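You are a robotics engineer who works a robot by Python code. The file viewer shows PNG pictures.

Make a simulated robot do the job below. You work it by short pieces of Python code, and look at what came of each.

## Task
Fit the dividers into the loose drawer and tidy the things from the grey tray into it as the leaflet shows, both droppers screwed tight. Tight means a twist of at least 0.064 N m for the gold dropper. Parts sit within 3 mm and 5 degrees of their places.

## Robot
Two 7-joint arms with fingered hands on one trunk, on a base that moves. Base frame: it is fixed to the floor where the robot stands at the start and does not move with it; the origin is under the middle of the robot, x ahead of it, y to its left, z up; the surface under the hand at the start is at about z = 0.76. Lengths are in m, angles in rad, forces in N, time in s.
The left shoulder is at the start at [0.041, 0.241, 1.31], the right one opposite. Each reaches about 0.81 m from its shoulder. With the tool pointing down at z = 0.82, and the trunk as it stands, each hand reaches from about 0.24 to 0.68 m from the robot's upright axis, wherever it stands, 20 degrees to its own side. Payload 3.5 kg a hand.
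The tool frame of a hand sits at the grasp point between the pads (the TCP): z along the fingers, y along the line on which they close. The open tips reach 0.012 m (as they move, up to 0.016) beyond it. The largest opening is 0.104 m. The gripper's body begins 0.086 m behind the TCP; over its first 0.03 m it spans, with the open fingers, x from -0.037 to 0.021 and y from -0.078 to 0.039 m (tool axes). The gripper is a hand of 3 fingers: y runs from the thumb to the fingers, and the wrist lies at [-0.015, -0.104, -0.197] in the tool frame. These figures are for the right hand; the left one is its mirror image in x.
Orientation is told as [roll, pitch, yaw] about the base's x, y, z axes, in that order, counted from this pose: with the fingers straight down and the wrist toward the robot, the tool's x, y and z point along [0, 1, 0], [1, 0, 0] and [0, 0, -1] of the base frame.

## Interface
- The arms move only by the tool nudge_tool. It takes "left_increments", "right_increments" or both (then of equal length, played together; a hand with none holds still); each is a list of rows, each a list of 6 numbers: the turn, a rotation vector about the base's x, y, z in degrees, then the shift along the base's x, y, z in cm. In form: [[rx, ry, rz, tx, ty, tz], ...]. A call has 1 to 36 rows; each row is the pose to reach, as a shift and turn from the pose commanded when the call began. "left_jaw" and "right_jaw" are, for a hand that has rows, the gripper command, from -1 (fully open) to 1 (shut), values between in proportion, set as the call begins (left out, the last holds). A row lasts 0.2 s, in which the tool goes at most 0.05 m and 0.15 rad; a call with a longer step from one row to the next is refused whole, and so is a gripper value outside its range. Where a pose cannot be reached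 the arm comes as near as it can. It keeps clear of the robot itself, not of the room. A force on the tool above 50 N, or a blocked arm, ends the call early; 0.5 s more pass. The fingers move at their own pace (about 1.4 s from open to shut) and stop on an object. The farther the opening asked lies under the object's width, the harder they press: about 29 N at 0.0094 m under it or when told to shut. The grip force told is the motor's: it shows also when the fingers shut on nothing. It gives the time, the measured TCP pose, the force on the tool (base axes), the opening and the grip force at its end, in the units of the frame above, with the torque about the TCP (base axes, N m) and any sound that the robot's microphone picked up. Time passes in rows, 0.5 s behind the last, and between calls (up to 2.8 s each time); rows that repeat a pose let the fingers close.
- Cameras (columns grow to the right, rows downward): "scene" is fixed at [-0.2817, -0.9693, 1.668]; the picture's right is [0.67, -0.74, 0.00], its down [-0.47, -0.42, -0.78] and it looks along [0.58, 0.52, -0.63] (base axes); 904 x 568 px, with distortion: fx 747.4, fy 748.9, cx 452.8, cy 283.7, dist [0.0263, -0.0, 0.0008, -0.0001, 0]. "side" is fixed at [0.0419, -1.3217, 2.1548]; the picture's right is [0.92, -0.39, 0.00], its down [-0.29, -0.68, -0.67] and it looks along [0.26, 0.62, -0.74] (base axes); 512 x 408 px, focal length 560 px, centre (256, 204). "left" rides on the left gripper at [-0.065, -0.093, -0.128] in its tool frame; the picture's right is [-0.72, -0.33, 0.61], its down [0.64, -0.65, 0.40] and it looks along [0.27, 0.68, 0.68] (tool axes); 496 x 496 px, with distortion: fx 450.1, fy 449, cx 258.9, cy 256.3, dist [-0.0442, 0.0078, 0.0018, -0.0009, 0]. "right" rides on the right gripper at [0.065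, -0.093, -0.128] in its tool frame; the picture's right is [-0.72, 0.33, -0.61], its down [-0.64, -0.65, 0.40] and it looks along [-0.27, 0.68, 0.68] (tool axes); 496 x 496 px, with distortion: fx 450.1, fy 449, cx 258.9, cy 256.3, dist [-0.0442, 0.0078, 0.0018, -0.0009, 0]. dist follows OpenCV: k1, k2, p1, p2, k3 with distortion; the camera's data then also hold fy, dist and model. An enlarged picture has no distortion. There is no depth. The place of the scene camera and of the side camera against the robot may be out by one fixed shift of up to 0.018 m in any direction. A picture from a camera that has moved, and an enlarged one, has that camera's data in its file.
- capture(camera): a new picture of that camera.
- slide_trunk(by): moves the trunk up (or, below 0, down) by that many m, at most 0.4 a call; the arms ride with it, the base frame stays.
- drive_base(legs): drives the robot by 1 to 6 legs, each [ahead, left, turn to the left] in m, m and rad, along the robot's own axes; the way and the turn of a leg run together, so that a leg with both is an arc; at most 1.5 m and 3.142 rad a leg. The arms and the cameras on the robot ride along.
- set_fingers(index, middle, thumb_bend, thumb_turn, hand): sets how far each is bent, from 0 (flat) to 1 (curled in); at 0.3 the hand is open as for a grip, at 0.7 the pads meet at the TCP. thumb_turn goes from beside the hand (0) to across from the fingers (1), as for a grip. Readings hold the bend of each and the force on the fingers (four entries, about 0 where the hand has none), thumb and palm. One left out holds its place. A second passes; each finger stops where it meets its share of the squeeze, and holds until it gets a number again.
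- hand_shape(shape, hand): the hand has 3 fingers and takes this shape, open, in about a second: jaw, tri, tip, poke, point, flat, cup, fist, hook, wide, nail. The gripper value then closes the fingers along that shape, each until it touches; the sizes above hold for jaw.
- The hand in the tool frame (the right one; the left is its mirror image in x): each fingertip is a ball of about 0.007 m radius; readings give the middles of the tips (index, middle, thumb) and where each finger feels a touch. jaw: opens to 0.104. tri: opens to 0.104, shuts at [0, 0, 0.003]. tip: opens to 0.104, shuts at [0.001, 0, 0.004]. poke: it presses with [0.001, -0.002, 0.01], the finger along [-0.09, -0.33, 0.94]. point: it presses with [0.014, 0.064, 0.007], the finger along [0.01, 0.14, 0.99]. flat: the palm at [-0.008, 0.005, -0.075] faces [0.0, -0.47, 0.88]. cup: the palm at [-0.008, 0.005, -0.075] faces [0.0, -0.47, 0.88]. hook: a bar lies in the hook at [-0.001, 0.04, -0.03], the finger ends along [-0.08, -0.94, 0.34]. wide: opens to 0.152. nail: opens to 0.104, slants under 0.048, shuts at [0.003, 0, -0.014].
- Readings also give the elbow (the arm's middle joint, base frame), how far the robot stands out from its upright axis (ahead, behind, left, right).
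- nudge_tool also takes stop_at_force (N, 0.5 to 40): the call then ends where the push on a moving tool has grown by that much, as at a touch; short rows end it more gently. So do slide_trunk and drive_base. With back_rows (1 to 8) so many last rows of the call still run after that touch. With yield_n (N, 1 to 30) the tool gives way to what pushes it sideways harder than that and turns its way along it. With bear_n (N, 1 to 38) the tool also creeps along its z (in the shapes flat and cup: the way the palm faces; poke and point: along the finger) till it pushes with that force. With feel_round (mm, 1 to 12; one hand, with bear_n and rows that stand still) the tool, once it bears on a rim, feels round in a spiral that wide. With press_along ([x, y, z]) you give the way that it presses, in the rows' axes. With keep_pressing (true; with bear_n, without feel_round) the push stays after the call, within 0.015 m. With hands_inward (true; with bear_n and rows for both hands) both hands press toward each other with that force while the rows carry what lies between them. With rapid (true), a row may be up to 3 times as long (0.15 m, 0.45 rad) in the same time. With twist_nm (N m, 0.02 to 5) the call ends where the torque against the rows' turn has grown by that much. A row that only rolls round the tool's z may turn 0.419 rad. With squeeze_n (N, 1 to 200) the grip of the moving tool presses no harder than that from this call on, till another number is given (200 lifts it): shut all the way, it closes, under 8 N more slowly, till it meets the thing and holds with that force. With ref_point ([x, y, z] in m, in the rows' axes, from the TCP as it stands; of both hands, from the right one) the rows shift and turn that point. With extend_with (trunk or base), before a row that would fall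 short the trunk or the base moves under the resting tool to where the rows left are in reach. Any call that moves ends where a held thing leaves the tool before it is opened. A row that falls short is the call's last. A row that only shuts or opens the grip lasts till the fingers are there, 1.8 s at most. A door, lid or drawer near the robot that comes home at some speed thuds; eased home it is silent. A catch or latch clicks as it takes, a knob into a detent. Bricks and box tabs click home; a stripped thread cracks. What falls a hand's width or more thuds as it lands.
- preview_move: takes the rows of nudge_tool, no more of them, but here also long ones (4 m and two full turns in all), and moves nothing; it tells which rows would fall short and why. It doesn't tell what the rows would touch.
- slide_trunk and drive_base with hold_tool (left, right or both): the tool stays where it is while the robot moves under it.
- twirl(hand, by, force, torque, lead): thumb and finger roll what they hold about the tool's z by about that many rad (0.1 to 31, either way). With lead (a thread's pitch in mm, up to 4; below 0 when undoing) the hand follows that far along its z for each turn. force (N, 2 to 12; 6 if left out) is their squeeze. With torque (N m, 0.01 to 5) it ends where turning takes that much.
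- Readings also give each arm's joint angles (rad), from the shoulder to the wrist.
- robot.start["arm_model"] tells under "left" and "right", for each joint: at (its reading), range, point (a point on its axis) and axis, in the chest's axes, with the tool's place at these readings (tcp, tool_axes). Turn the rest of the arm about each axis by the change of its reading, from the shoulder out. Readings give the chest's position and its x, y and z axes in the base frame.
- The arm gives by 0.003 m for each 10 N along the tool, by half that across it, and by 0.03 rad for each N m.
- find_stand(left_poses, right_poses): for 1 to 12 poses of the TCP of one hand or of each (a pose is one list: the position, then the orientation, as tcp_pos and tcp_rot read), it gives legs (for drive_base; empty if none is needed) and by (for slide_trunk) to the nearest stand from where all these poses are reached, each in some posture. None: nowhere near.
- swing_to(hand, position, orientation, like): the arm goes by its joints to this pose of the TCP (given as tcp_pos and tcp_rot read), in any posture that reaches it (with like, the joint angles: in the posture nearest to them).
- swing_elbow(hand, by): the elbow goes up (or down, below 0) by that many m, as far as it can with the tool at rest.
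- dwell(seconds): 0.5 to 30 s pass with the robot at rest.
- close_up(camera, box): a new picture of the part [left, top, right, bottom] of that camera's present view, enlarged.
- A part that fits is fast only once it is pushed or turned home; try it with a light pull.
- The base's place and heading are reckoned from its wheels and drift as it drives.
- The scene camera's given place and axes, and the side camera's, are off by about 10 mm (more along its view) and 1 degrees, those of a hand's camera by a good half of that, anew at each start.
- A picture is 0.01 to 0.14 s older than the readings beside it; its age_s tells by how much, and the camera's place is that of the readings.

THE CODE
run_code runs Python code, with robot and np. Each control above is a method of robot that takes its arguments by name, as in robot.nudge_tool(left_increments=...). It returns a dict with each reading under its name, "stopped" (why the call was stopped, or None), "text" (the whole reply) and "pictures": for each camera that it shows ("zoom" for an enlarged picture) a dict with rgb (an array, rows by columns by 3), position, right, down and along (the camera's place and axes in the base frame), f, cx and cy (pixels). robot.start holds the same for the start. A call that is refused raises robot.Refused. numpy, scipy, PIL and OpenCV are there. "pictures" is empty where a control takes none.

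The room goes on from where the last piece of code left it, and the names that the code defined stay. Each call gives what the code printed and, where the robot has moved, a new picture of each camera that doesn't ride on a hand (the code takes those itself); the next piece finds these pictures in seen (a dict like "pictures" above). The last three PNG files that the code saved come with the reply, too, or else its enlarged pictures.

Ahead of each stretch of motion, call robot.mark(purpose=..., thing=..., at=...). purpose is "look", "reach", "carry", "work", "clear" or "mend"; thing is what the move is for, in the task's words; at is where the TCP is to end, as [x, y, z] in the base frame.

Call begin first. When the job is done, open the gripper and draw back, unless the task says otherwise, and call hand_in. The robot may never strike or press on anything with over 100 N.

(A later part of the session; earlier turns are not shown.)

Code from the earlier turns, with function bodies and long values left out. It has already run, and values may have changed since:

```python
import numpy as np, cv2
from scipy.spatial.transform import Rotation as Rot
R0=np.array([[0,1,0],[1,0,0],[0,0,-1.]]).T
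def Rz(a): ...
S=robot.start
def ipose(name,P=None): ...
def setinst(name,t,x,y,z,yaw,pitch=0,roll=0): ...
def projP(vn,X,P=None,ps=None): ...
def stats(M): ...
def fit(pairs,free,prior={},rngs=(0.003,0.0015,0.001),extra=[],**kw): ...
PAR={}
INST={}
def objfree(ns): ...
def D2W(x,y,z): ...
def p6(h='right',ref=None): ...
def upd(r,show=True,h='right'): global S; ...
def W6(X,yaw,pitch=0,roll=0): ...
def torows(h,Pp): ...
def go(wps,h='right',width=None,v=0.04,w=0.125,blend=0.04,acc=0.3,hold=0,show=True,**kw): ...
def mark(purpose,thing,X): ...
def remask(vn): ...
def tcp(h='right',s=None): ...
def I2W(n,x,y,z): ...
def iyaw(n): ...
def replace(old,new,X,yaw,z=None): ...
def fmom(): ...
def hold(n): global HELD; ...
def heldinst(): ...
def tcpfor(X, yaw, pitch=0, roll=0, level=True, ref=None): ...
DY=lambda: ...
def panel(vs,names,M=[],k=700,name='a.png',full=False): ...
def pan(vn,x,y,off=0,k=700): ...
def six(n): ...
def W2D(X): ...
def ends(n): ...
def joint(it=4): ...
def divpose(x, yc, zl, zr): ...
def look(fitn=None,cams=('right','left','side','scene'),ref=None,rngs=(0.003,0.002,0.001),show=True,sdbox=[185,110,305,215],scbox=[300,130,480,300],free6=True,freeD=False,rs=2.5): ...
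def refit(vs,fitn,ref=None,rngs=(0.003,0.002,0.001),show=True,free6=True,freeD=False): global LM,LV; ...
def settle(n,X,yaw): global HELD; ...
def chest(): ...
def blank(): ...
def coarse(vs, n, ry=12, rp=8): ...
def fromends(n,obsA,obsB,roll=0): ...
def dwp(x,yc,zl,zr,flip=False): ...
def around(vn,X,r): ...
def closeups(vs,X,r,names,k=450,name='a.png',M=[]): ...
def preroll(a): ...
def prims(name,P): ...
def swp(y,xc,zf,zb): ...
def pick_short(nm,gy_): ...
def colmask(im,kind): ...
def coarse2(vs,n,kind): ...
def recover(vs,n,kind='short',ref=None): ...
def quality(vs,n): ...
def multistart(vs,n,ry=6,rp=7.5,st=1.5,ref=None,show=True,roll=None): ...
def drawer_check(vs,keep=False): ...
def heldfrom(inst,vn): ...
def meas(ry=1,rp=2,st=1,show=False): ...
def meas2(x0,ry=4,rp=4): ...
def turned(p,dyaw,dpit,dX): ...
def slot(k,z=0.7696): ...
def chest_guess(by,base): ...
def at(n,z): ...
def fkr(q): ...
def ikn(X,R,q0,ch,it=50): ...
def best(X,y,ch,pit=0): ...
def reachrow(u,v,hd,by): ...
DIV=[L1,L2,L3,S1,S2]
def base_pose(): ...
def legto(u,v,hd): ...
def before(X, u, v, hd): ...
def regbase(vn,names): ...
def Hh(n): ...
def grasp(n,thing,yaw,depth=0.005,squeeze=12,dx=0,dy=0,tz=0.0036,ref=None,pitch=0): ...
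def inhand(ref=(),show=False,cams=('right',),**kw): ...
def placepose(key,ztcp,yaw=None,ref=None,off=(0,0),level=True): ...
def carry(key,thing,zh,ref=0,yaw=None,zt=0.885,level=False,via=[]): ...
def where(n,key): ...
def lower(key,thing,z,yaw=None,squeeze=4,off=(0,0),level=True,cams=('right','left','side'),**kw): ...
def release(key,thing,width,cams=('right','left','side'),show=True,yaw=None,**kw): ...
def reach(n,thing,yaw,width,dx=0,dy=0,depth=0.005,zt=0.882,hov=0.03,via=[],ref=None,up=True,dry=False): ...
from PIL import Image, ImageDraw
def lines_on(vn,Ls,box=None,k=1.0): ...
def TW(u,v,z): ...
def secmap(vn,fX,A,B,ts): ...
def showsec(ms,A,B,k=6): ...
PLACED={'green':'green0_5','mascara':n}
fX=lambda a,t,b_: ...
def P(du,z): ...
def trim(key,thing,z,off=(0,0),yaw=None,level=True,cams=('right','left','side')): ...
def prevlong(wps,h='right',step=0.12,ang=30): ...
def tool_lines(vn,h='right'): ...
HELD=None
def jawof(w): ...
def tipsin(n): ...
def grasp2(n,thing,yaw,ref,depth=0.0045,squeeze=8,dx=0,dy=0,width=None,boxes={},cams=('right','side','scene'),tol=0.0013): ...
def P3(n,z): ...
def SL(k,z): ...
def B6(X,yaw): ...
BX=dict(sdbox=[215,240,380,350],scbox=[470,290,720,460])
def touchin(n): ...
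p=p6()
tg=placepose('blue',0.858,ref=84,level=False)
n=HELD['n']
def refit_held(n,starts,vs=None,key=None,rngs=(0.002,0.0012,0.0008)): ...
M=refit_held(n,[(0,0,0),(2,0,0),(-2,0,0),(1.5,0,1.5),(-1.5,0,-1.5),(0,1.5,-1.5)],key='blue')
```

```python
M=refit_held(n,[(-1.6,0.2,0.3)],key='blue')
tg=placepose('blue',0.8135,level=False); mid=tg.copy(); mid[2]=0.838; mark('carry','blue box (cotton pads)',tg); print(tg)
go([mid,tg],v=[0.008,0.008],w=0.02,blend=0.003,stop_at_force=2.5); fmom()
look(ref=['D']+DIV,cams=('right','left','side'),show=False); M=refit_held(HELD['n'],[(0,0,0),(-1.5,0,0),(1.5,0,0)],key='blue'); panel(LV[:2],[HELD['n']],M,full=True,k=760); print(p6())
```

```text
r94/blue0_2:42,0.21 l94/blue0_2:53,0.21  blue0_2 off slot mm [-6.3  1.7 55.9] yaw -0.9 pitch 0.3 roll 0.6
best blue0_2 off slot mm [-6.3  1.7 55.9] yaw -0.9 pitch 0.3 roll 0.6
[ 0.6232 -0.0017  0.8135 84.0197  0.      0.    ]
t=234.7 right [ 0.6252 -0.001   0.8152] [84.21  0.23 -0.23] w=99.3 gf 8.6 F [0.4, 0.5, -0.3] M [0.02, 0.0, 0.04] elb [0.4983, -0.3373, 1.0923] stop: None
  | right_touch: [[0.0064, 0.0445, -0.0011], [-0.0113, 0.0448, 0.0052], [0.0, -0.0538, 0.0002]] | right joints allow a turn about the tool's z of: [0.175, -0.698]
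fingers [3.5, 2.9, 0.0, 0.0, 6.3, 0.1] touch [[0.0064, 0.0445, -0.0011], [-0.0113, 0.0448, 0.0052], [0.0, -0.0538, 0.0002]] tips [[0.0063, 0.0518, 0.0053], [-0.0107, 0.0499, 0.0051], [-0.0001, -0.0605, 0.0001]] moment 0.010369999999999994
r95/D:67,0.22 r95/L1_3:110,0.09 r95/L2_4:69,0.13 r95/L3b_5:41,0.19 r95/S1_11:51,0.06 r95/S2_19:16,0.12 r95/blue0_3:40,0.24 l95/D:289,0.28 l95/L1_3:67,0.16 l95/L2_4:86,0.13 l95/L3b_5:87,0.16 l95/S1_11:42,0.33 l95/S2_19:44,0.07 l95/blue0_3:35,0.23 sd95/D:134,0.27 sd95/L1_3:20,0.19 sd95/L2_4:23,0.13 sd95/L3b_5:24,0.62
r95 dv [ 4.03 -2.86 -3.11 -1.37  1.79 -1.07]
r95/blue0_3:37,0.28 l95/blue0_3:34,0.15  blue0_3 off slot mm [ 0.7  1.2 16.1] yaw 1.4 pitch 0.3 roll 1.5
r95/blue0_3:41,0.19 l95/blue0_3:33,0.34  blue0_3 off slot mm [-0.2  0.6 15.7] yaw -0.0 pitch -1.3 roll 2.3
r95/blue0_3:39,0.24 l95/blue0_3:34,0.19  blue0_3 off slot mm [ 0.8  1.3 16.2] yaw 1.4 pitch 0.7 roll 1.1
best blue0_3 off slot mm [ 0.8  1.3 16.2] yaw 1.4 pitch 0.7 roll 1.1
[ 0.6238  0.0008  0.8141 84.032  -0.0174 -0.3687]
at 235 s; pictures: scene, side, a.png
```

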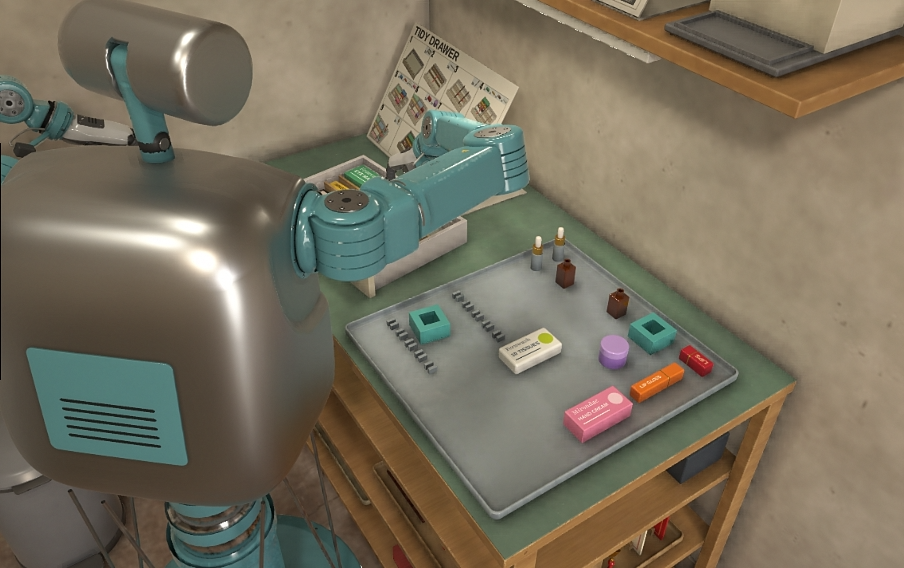

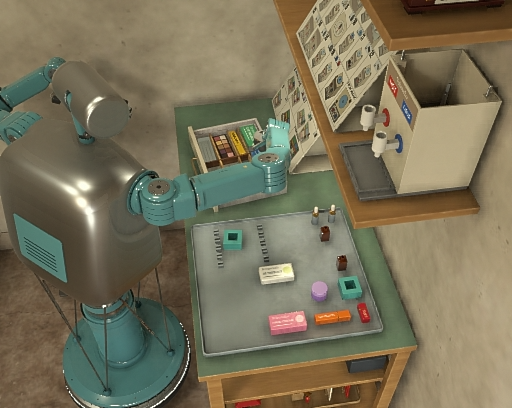

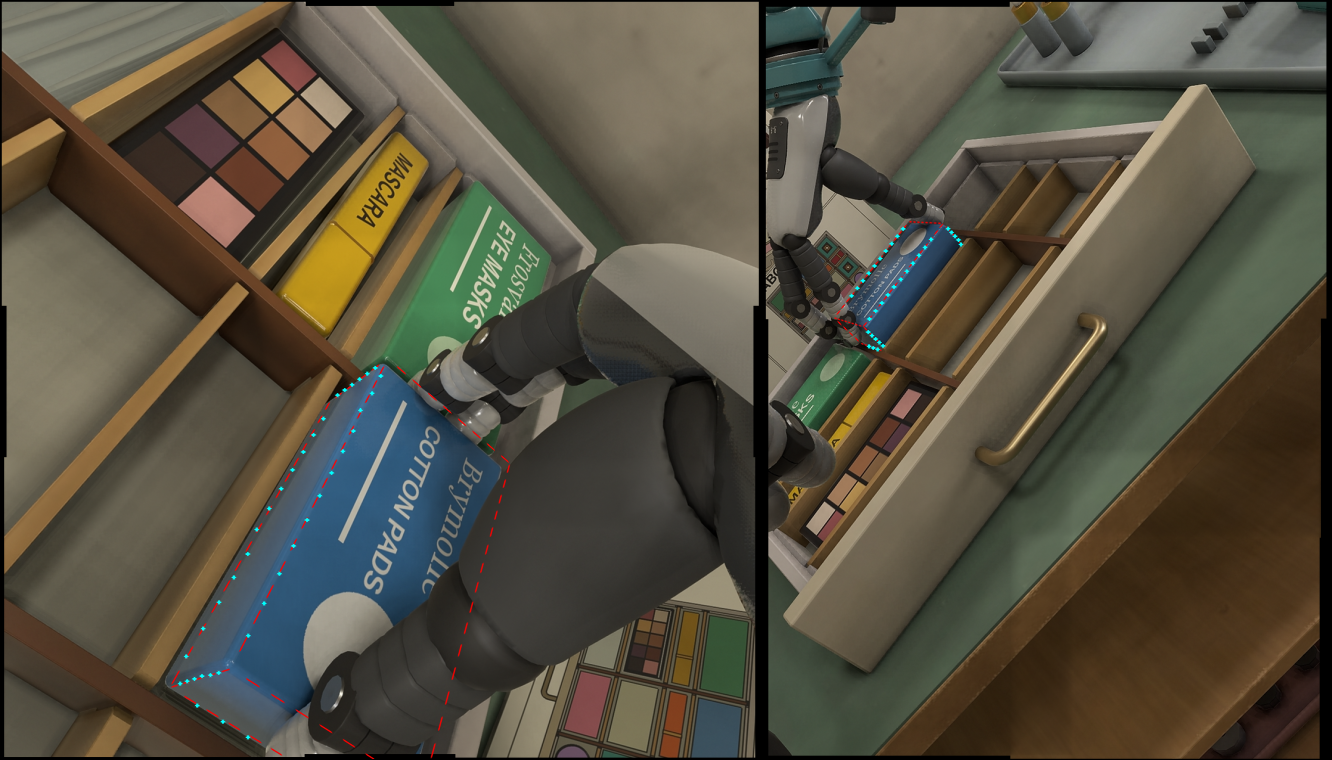

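```python
print(S['right_bend'])
def release_thumb(key,thing,db=0.1,cams=('right','left','side')):
    n=HELD['n']; mark('clear',thing,p6()[:3]); r=robot.set_fingers(thumb_bend=max(0,S['right_bend'][2]-db),hand='right'); upd(r); fmom()
    X=ipose(n)[1].copy(); X[2]=0.7696; settle(n,X,iyaw(n))
    for k in ('pitch','roll'): PAR[n+':'+k]=0.0
    look([n],ref=['D']+DIV,cams=cams,show=False,free6=False,rngs=(0.004,0.002,0.001)); where(n,key); panel(LV[:2],[n],[],full=True,k=760); return n
PLACED['blue']=release_thumb('blue','blue box (cotton pads)',0.1)
```

```text
[0.34, 0.37, 0.27, 0.98]
t=235.9 right [ 0.6253 -0.0012  0.8156] [84.21  0.06 -0.17] w=106.9 gf 0.1 F [-0.1, -1.0, 0.7] M [0.02, 0.01, 0.01] elb [0.4953, -0.3356, 1.0952] stop: None
  | left_mean force: [-0.02, 0.06, -0.22] | right_mean force: [0.07, -0.05, -0.1]
fingers [0.0, 0.1, 0.1, 0.0, 0.0, 0.1] touch None tips [[0.0054, 0.0534, 0.0051], [-0.0107, 0.0499, 0.0051], [-0.0015, -0.0695, -0.0023]] moment None
r96/D:76,0.24 r96/L1_3:111,0.09 r96/L2_4:69,0.13 r96/L3b_5:41,0.21 r96/S1_11:61,0.06 r96/S2_19:17,0.09 r96/blue0_3:35,0.19 l96/D:293,0.30 l96/L1_3:68,0.17 l96/L2_4:86,0.12 l96/L3b_5:87,0.17 l96/S1_11:43,0.32 l96/S2_19:53,0.09 l96/blue0_3:37,0.47 sd96/D:134,0.26 sd96/L1_3:20,0.19 sd96/L2_4:23,0.13 sd96/L3b_5:24,0.63
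r96 dv [ 3.73 -2.37 -3.09 -1.39  1.68 -1.15]
blue0_3 off slot mm [ 1.1 -2.3  0. ] yaw -0.3 pitch 0.0 roll 0.0
at 236 s; pictures: scene, side, a.png
```

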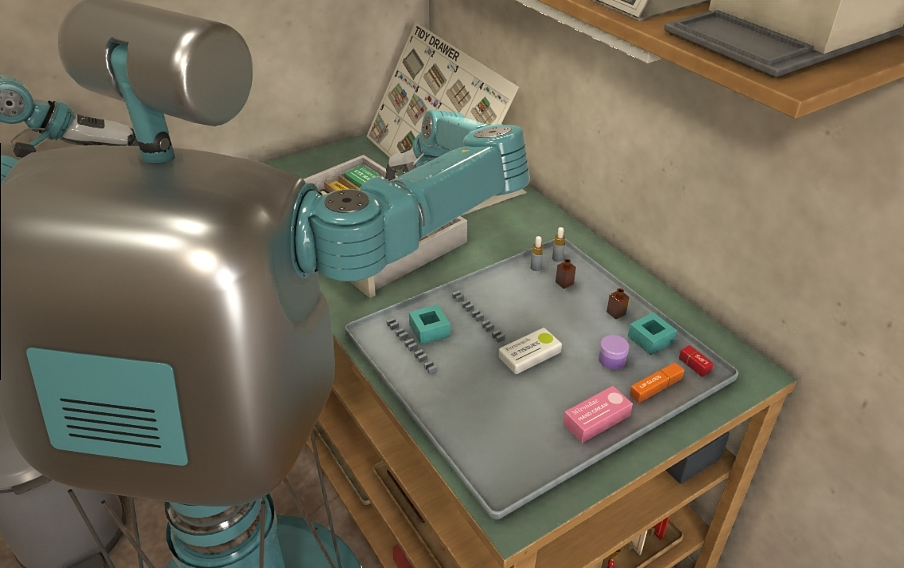

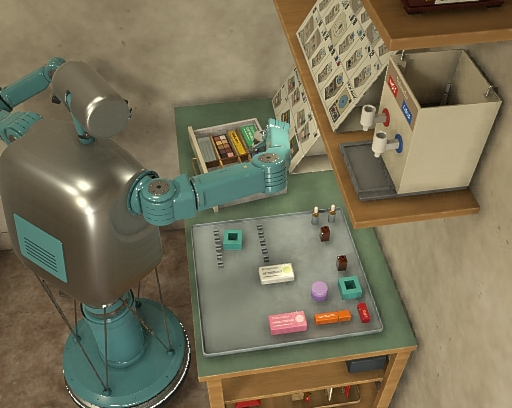

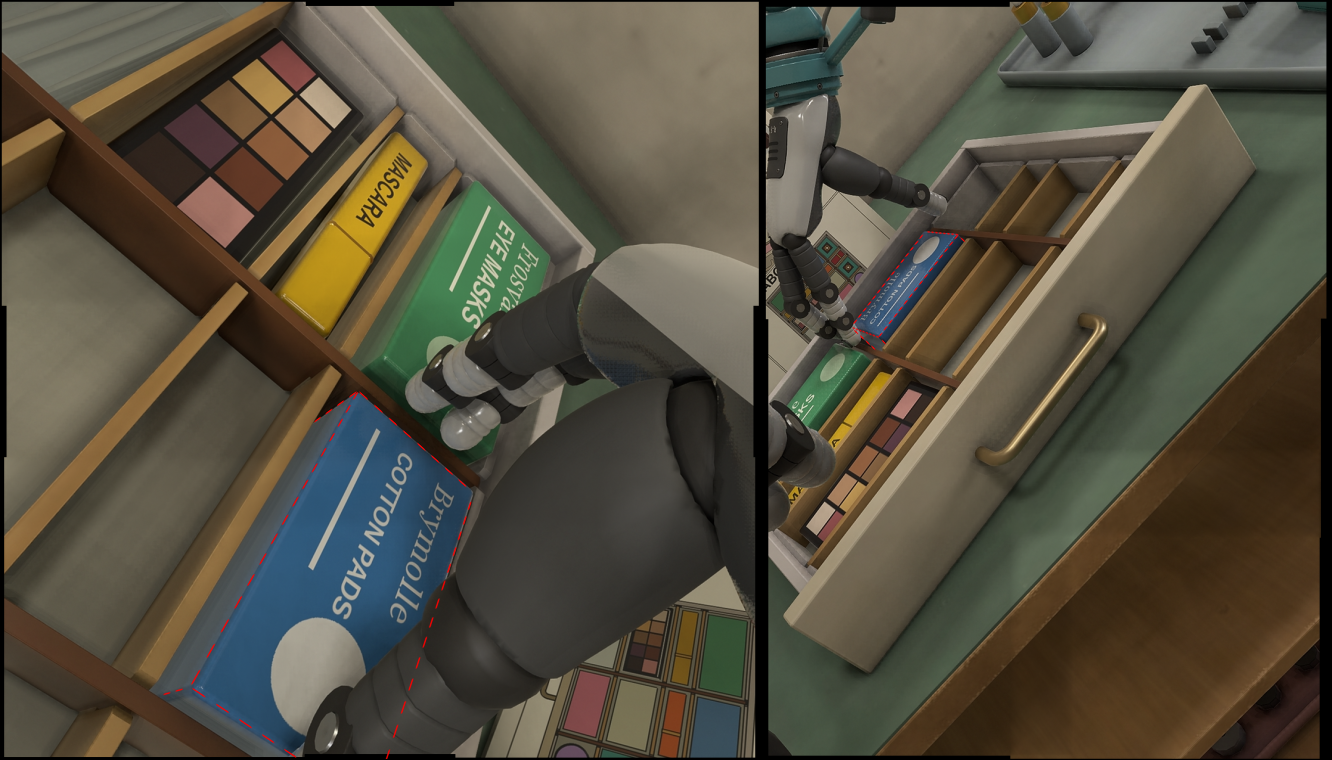

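```python
n=PLACED['blue']
ims=[]
for X in (I2W(n,-0.0496,-0.015,0.03),I2W(n,0.0496,-0.015,0.03)):
    closeups(LV,X,0.025,[n,'D']+DIV,k=450,name='t.png'); ims.append(Image.open('t.png').copy())
W=Image.new('RGB',(max(i.width for i in ims),sum(i.height for i in ims))); y=0
for i in ims: W.paste(i,(0,y)); y+=i.height
W.save('t.png')
for k in ['green','mascara','palette','clear']:
    q=PLACED[k]; sv={a:PAR[a] for a in objfree([q])}
    M,sd=fit([(v,q) for v in LV[:2]],objfree([q]),{},rngs=(0.002,0.001)); print(stats(M),end=' '); where(q,k); PAR.update(sv)
```

```text
r96/green0_5:35,0.23 l96/green0_5:19,0.32 green0_5 off slot mm [ 1.2 -0.4  0. ] yaw 0.6 pitch 0.0 roll 0.0
r96/mascara0_2:54,0.30 l96/mascara0_2:9,0.37 mascara0_2 off slot mm [-1.2  2.   0. ] yaw 2.5 pitch 0.0 roll 0.0
r96/palette0_3:38,0.31 l96/palette0_3:23,0.22 palette0_3 off slot mm [-1.  -0.1  0. ] yaw 1.8 pitch 0.0 roll 0.0
r96/clear0_4:17,0.01 clear0_4 off slot mm [0.6 0.5 0. ] yaw -0.1 pitch 0.0 roll 0.0
at 236 s; pictures: t.png
```

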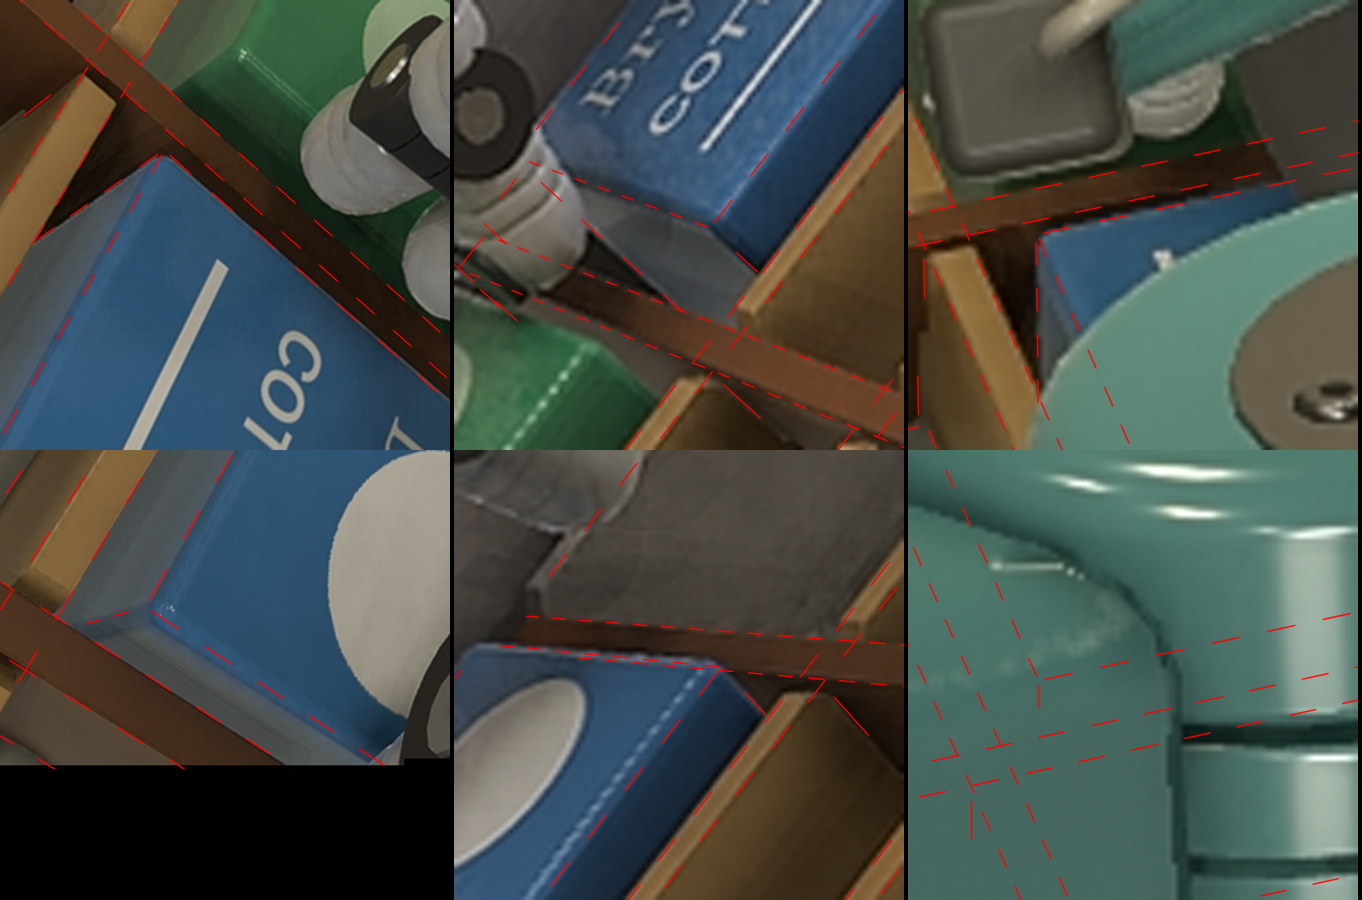

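```python
def tippose(i,Xw,yaw,pitch=0,roll=0):
    R=Rot.from_euler('xyz',np.radians([roll,pitch,yaw])).as_matrix()@R0; return W6(np.array(Xw)-R@np.array(S['right_fingertips'][i]),yaw,pitch,roll)
def DW(x,y,z): X=np.array(D2W(x,y,0.0),float); X[2]=z; return X
print(W2D(DW(0.083,-0.1,0.806)))
X,R=tcp(); print([np.round(W2D(X+R@np.array(t))*1000,1) for t in S['right_fingertips']])
a=tippose(2,DW(0.083,-0.1035,0.8065),84,-8); b_=tippose(2,DW(0.083,-0.0971,0.806),84,-8)
Rb=Rot.from_euler('xyz',np.radians([0,-8,84])).as_matrix()@R0; print([np.round(W2D(b_[:3]+Rb@np.array(t))*1000,1) for t in S['right_fingertips']])
r=prevlong([a,b_])
if 'every row' in r['text']:
    mark('mend','blue box (cotton pads)',b_[:3]); go([a,b_],v=[0.004,0.002],w=0.05,blend=0.001,stop_at_force=2); fmom()
    look([n],ref=['D']+DIV,cams=('right','left','side'),show=False,free6=False,rngs=(0.003,0.002,0.001)); where(n,'blue'); panel(LV[:2],[n],[],full=True,k=760)
    X,R=tcp(); print([np.round(W2D(X+R@np.array(t))*1000,1) for t in S['right_fingertips']])
```

```text
[ 0.083 -0.1    0.806]
[array([ 74.6,  17.7, 809.5]), array([ 90.7,  14.3, 809.6]), array([  81.7, -105.2,  816.6])]
[array([ 76. ,  25.6, 815.8]), array([ 92.1,  22.2, 815.3]), array([ 83. , -97.1, 806. ])]
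2 every row is in reach
t=237.8 right [0.6274 0.0066 0.8148] [84.27 -7.22  0.06] w=108.5 gf 0.1 F [-0.8, 0.8, 0.1] M [0.02, -0.02, 0.02] elb [0.4971, -0.3505, 1.0781] stop: None
  | right joints allow a turn about the tool's z of: [0.0, -0.698]
fingers [0.1, 0.0, 0.0, 0.0, 0.1, 0.1] touch None tips [[0.0054, 0.0534, 0.0051], [-0.0107, 0.0499, 0.0051], [-0.0019, -0.0707, -0.0027]] moment None
r97/D:86,0.17 r97/L1_3:104,0.10 r97/L2_4:66,0.13 r97/L3b_5:44,0.15 r97/S1_11:64,0.08 r97/S2_19:6,0.04 r97/blue0_3:33,0.11 l97/D:291,0.31 l97/L1_3:67,0.17 l97/L2_4:87,0.12 l97/L3b_5:87,0.17 l97/S1_11:50,0.32 l97/S2_19:44,0.07 l97/blue0_3:38,0.45 sd97/D:140,0.26 sd97/L1_3:24,0.17 sd97/L2_4:27,0.13 sd97/L3b_5:29,0.60 sd97/S1_11:22,0.13
r97 dv [ 2.41 -2.1  -3.9  -2.02  2.32 -1.22]
blue0_3 off slot mm [ 1.2 -2.1  0. ] yaw -0.4 pitch 0.0 roll 0.0
[array([ 75.1,  26.5, 815.4]), array([ 91.2,  23. , 814.9]), array([ 82.7, -97.6, 807.2])]
at 238 s; pictures: scene, side, a.png
```

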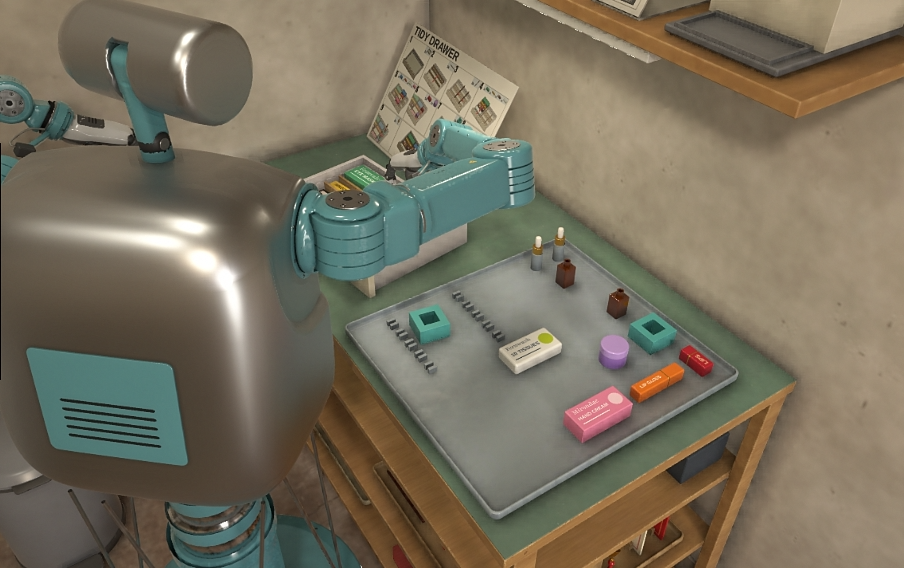

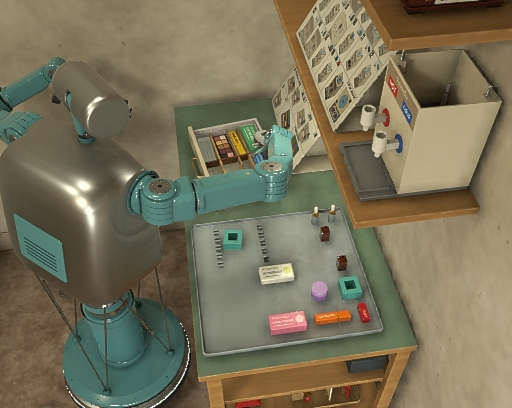

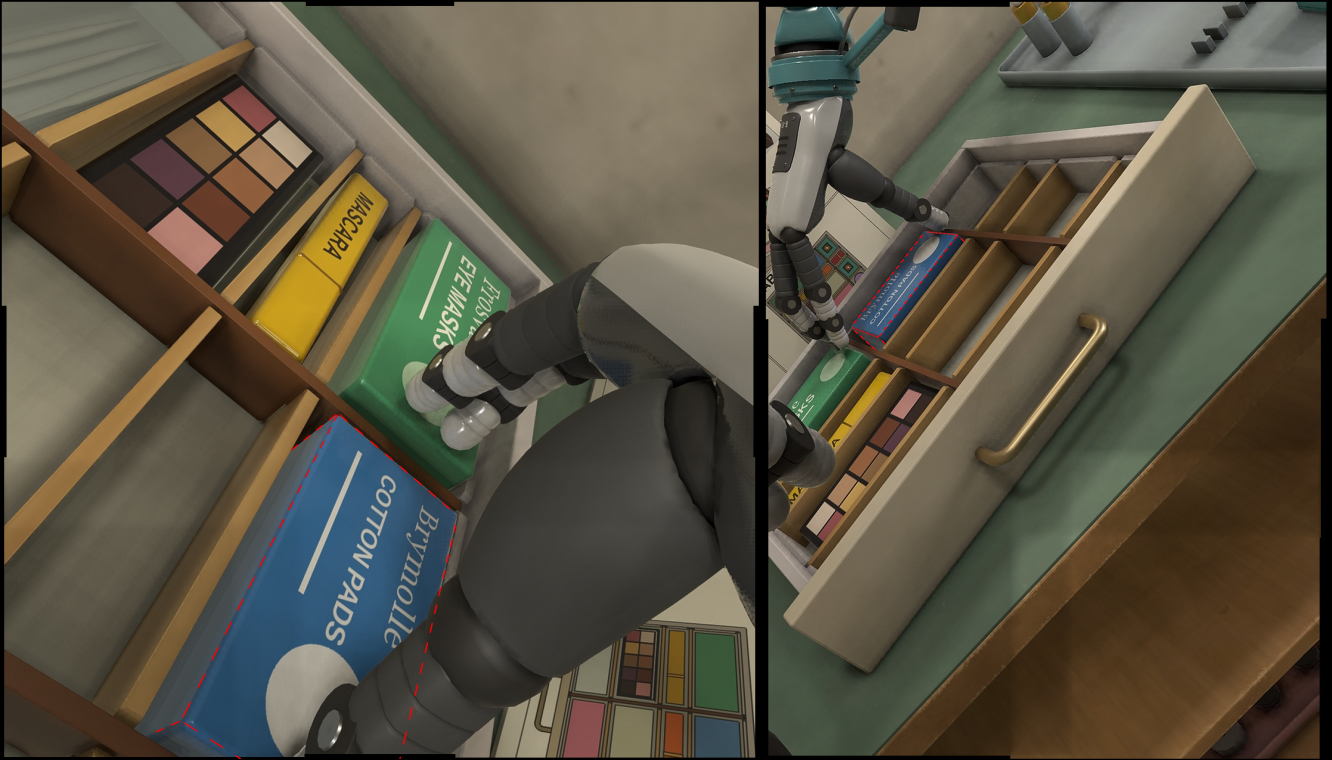

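```python
X,R=tcp(); T=X+R@np.array(S['right_fingertips'][2])
Ls=[([T+0.007*np.array([np.cos(a)*np.cos(b),np.sin(a)*np.cos(b),np.sin(b)]) for a in np.arange(0,6.28,0.25) for b in (0,)],'cyan'),([T+[0,0,-0.007],T],'red')]
ims=[]
for vn in ('l96','l97'):
    uv=projP(vn,T[None])[0]; ims.append(lines_on(vn,Ls,[int(uv[0]-70),int(uv[1]-70),int(uv[0]+70),int(uv[1]+70)],5))
W=Image.new('RGB',(1410,700)); W.paste(ims[0],(0,0)); W.paste(ims[1],(710,0)); W.save('a.png')
```

```text
at 238 s; pictures: a.png
```

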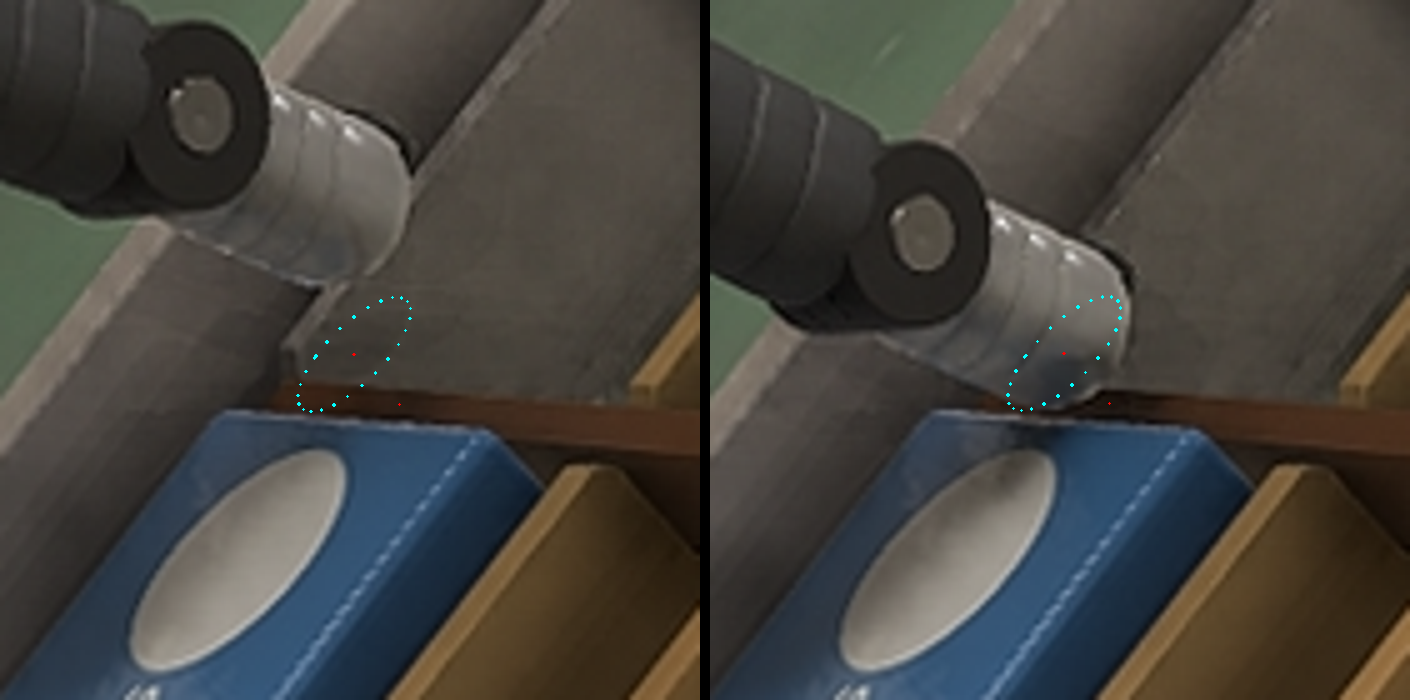

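```python
p=p6(); T2=T+Rz(np.radians(DY()))@[0,0.0014,-0.0022]; b_=tippose(2,T2,p[3],p[4]-1.3,p[5]); mark('mend','blue box (cotton pads)',b_[:3])
go([b_],v=0.002,w=0.02,stop_at_force=2); fmom()
look([n],ref=['D']+DIV,cams=('right','left','side'),show=False,free6=False,rngs=(0.003,0.002,0.001)); where(n,'blue')
ims=[]
for vn in ('l97',LV[1]):
    uv=projP(vn,T[None])[0]; ims.append(lines_on(vn,Ls,[int(uv[0]-70),int(uv[1]-70),int(uv[0]+70),int(uv[1]+70)],5))
W=Image.new('RGB',(1410,700)); W.paste(ims[0],(0,0)); W.paste(ims[1],(710,0)); W.save('a.png')
```

```text
t=238.6 right [0.6279 0.0065 0.8148] [84.33 -8.48  0.06] w=108.8 gf 0.6 F [-0.5, -1.1, 1.9] M [-0.13, 0.03, 0.01] elb [0.4949, -0.3536, 1.0731] stop: None
  | right_touch: [-, -, [-0.0012, -0.0687, 0.0028]] | right joints allow a turn about the tool's z of: [0.0, -0.698]
fingers [0.0, 0.0, 0.0, 0.0, 1.7, 0.1] touch [None, None, [-0.0012, -0.0687, 0.0028]] tips [[0.0054, 0.0534, 0.0051], [-0.0107, 0.0499, 0.0051], [-0.0018, -0.0711, -0.0026]] moment None
r98/D:85,0.17 r98/L1_3:103,0.11 r98/L2_4:66,0.12 r98/L3b_5:42,0.16 r98/S1_11:63,0.08 r98/S2_19:5,0.03 r98/blue0_3:30,0.10 l98/D:292,0.31 l98/L1_3:68,0.17 l98/L2_4:86,0.12 l98/L3b_5:88,0.17 l98/S1_11:50,0.31 l98/S2_19:45,0.06 l98/blue0_3:38,0.39 sd98/D:141,0.26 sd98/L1_3:25,0.16 sd98/L2_4:29,0.13 sd98/L3b_5:29,0.61 sd98/S1_11:25,0.12
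r98 dv [ 3.01 -2.42 -4.57 -1.51  3.07 -1.78]
blue0_3 off slot mm [ 1.3 -1.9  0. ] yaw -0.3 pitch 0.0 roll 0.0
at 239 s; pictures: scene, side, a.png
```

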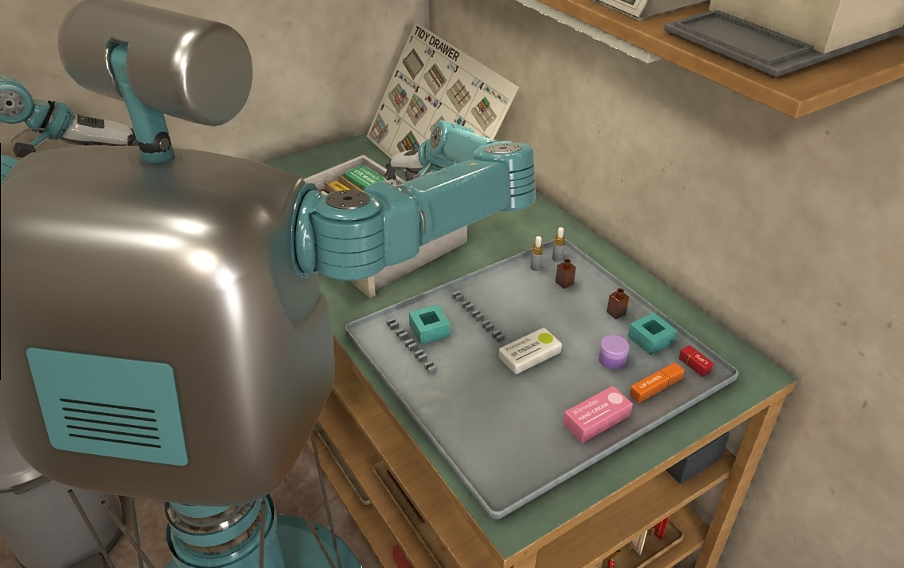

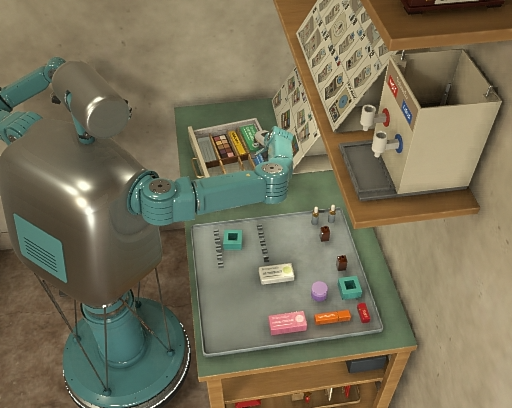

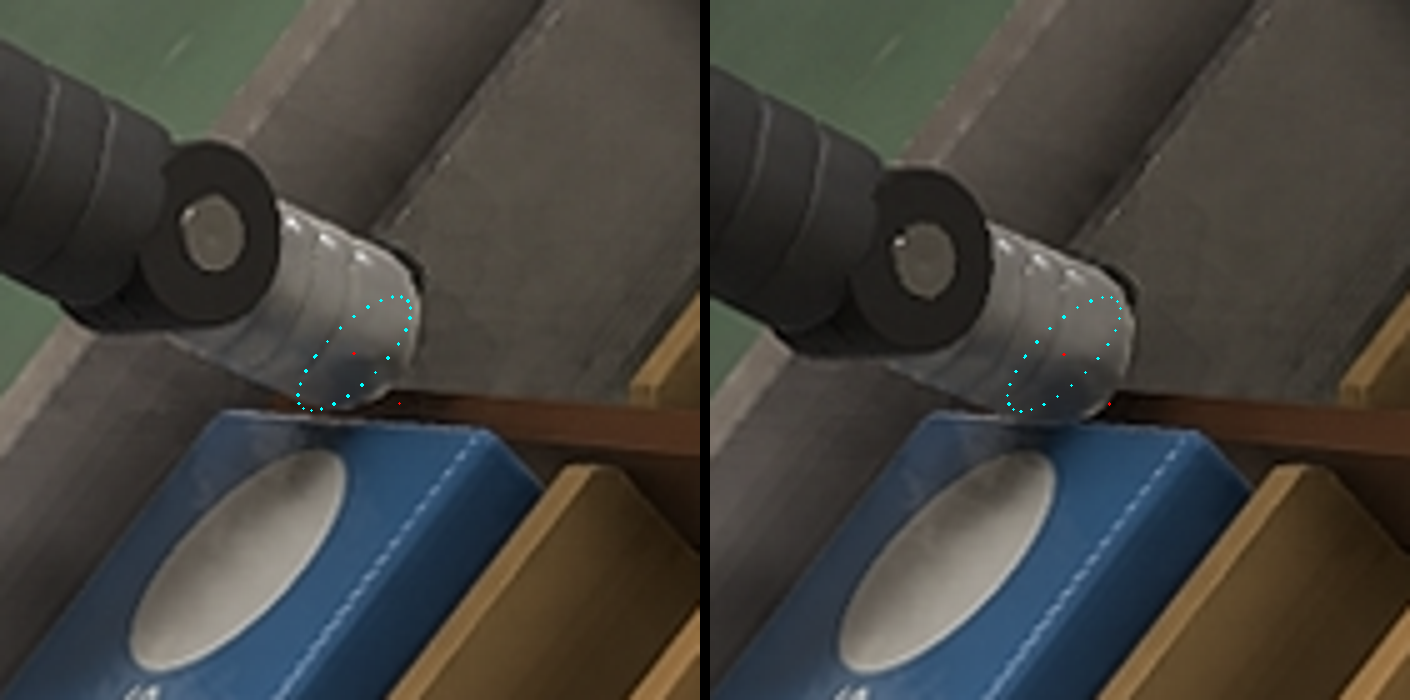

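```python
b_=p6(); b_[:3]+=Rz(np.radians(DY()))@[-0.0006,0.0026,0.0002]; mark('mend','blue box (cotton pads)',b_[:3])
go([b_],v=0.0015,w=0.02,stop_at_force=3); fmom()
look([n],ref=['D']+DIV,cams=('right','left','side'),show=False,free6=False,rngs=(0.003,0.002,0.001)); where(n,'blue')
ims=[]
for vn in ('l97',LV[1]):
    uv=projP(vn,T[None])[0]; ims.append(lines_on(vn,Ls,[int(uv[0]-70),int(uv[1]-70),int(uv[0]+70),int(uv[1]+70)],5))
W=Image.new('RGB',(1410,700)); W.paste(ims[0],(0,0)); W.paste(ims[1],(710,0)); W.save('a.png')
```

```text
t=239.5 right [0.6269 0.0088 0.814 ] [84.33 -8.42  0.06] w=108.0 gf 0.9 F [-0.2, -0.7, 1.2] M [-0.1, 0.01, -0.01] elb [0.4991, -0.35, 1.0752] stop: None
  | right_touch: [-, -, [-0.0011, -0.067, 0.0032]] | right joints allow a turn about the tool's z of: [0.0, -0.698]
fingers [0.0, 0.0, 0.0, 0.1, 1.3, 0.1] touch [None, None, [-0.0011, -0.067, 0.0032]] tips [[0.0054, 0.0534, 0.0051], [-0.0107, 0.0499, 0.0051], [-0.0013, -0.0699, -0.003]] moment None
r99/D:85,0.18 r99/L1_3:104,0.09 r99/L2_4:66,0.13 r99/L3b_5:42,0.16 r99/S1_11:56,0.06 r99/S2_19:4,0.05 r99/blue0_3:32,0.16 l99/D:290,0.31 l99/L1_3:68,0.18 l99/L2_4:87,0.12 l99/L3b_5:88,0.17 l99/S1_11:50,0.31 l99/S2_19:44,0.07 l99/blue0_3:36,0.47 sd99/D:141,0.26 sd99/L1_3:24,0.17 sd99/L2_4:29,0.12 sd99/L3b_5:29,0.61 sd99/S1_11:23,0.12
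r99 dv [ 3.01 -1.88 -2.52 -2.23  2.77 -1.06]
blue0_3 off slot mm [0.5 1.  0. ] yaw -0.5 pitch 0.0 roll 0.0
at 240 s; pictures: scene, side, a.png
```

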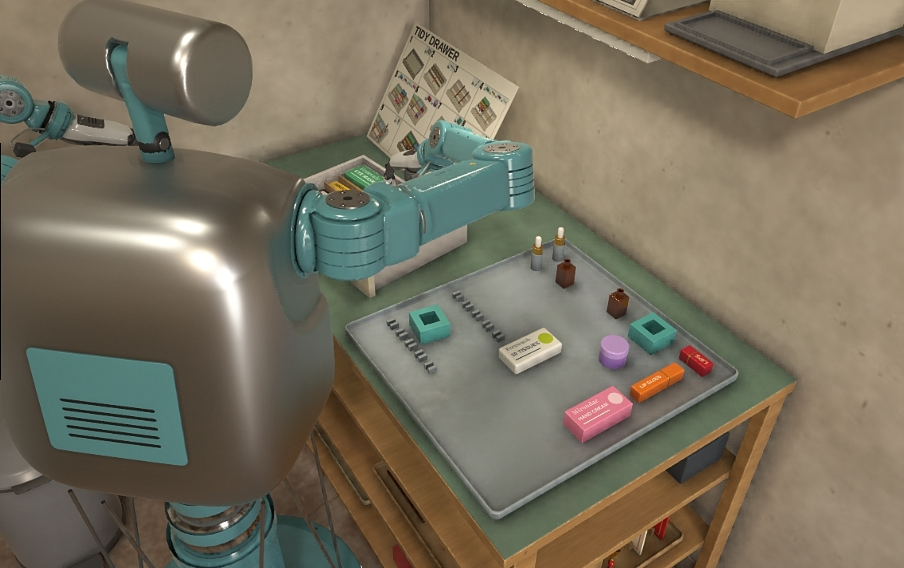

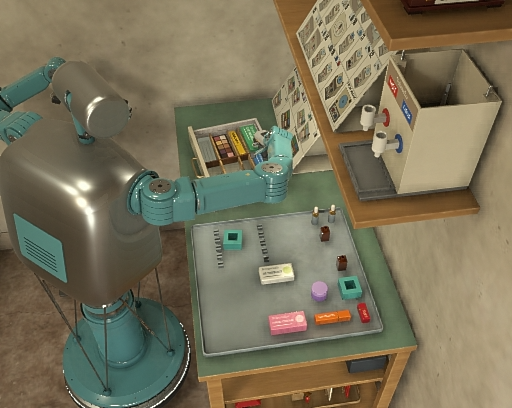

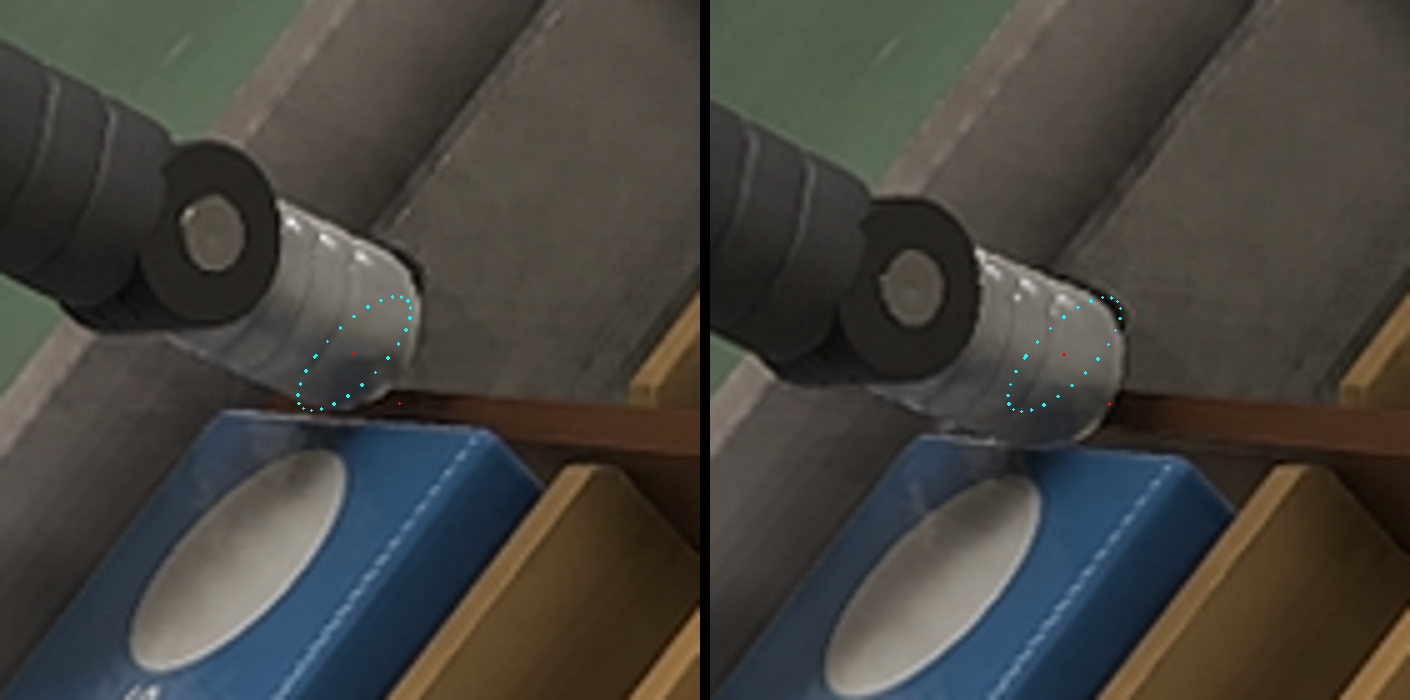

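```python
n='gloss0'; yaw=iyaw(n)+90; g=I2W(n,0,0,0); p=p6()
wps=[np.r_[p[:2]+[0,-0.001],0.835,p[3:]],np.r_[p[:2]+[-0.005,-0.02],0.878,p[3],-2,0],W6([0.585,-0.3,0.885],80),W6([g[0],g[1]+0.01,0.87],yaw),W6([g[0],g[1],0.828],yaw)]
r=prevlong(wps+[W6([g[0],g[1],0.783],yaw)])
if 'every row' in r['text']:
    mark('reach','lip gloss',[g[0],g[1],0.828]); go(wps,v=[0.015,0.03,0.04,0.04,0.02],blend=0.02)
    o=ipose(n)[1].copy(); look([n],ref=['pink0','tissue0','jar0','lips0','tealB0'],cams=('right','side','scene'),free6=False,show=True,**BX); print((ipose(n)[1]-o)*1000,iyaw(n),S['right_shape'])
```

```text
10 every row is in reach
t=244.5 right [ 0.5608 -0.6443  0.829 ] [75.44 -0.29  0.11] w=109.8 gf 0.1 F [0.2, -0.3, -0.3] M [0.02, 0.01, -0.01] elb [0.3048, -0.6258, 1.0844] stop: None
  | right joints allow a turn about the tool's z of: [1.222, -1.047]
r100/pink0:29,0.11 r100/tissue0:31,0.08 r100/jar0:22,0.11 r100/tealB0:24,0.29 r100/gloss0:46,0.07 sd100/pink0:58,0.16 sd100/gloss0:2,0.10 sc100/pink0:72,0.12 sc100/tissue0:15,0.05 sc100/lips0:5,0.08 sc100/gloss0:46,0.12
r100 dv [ 0.69  0.53 -0.2  -0.73  1.38  0.37]
[-0.1146 -0.0452  0.    ] -14.365634765087375 fingers
at 245 s; pictures: scene, side, a.png
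```

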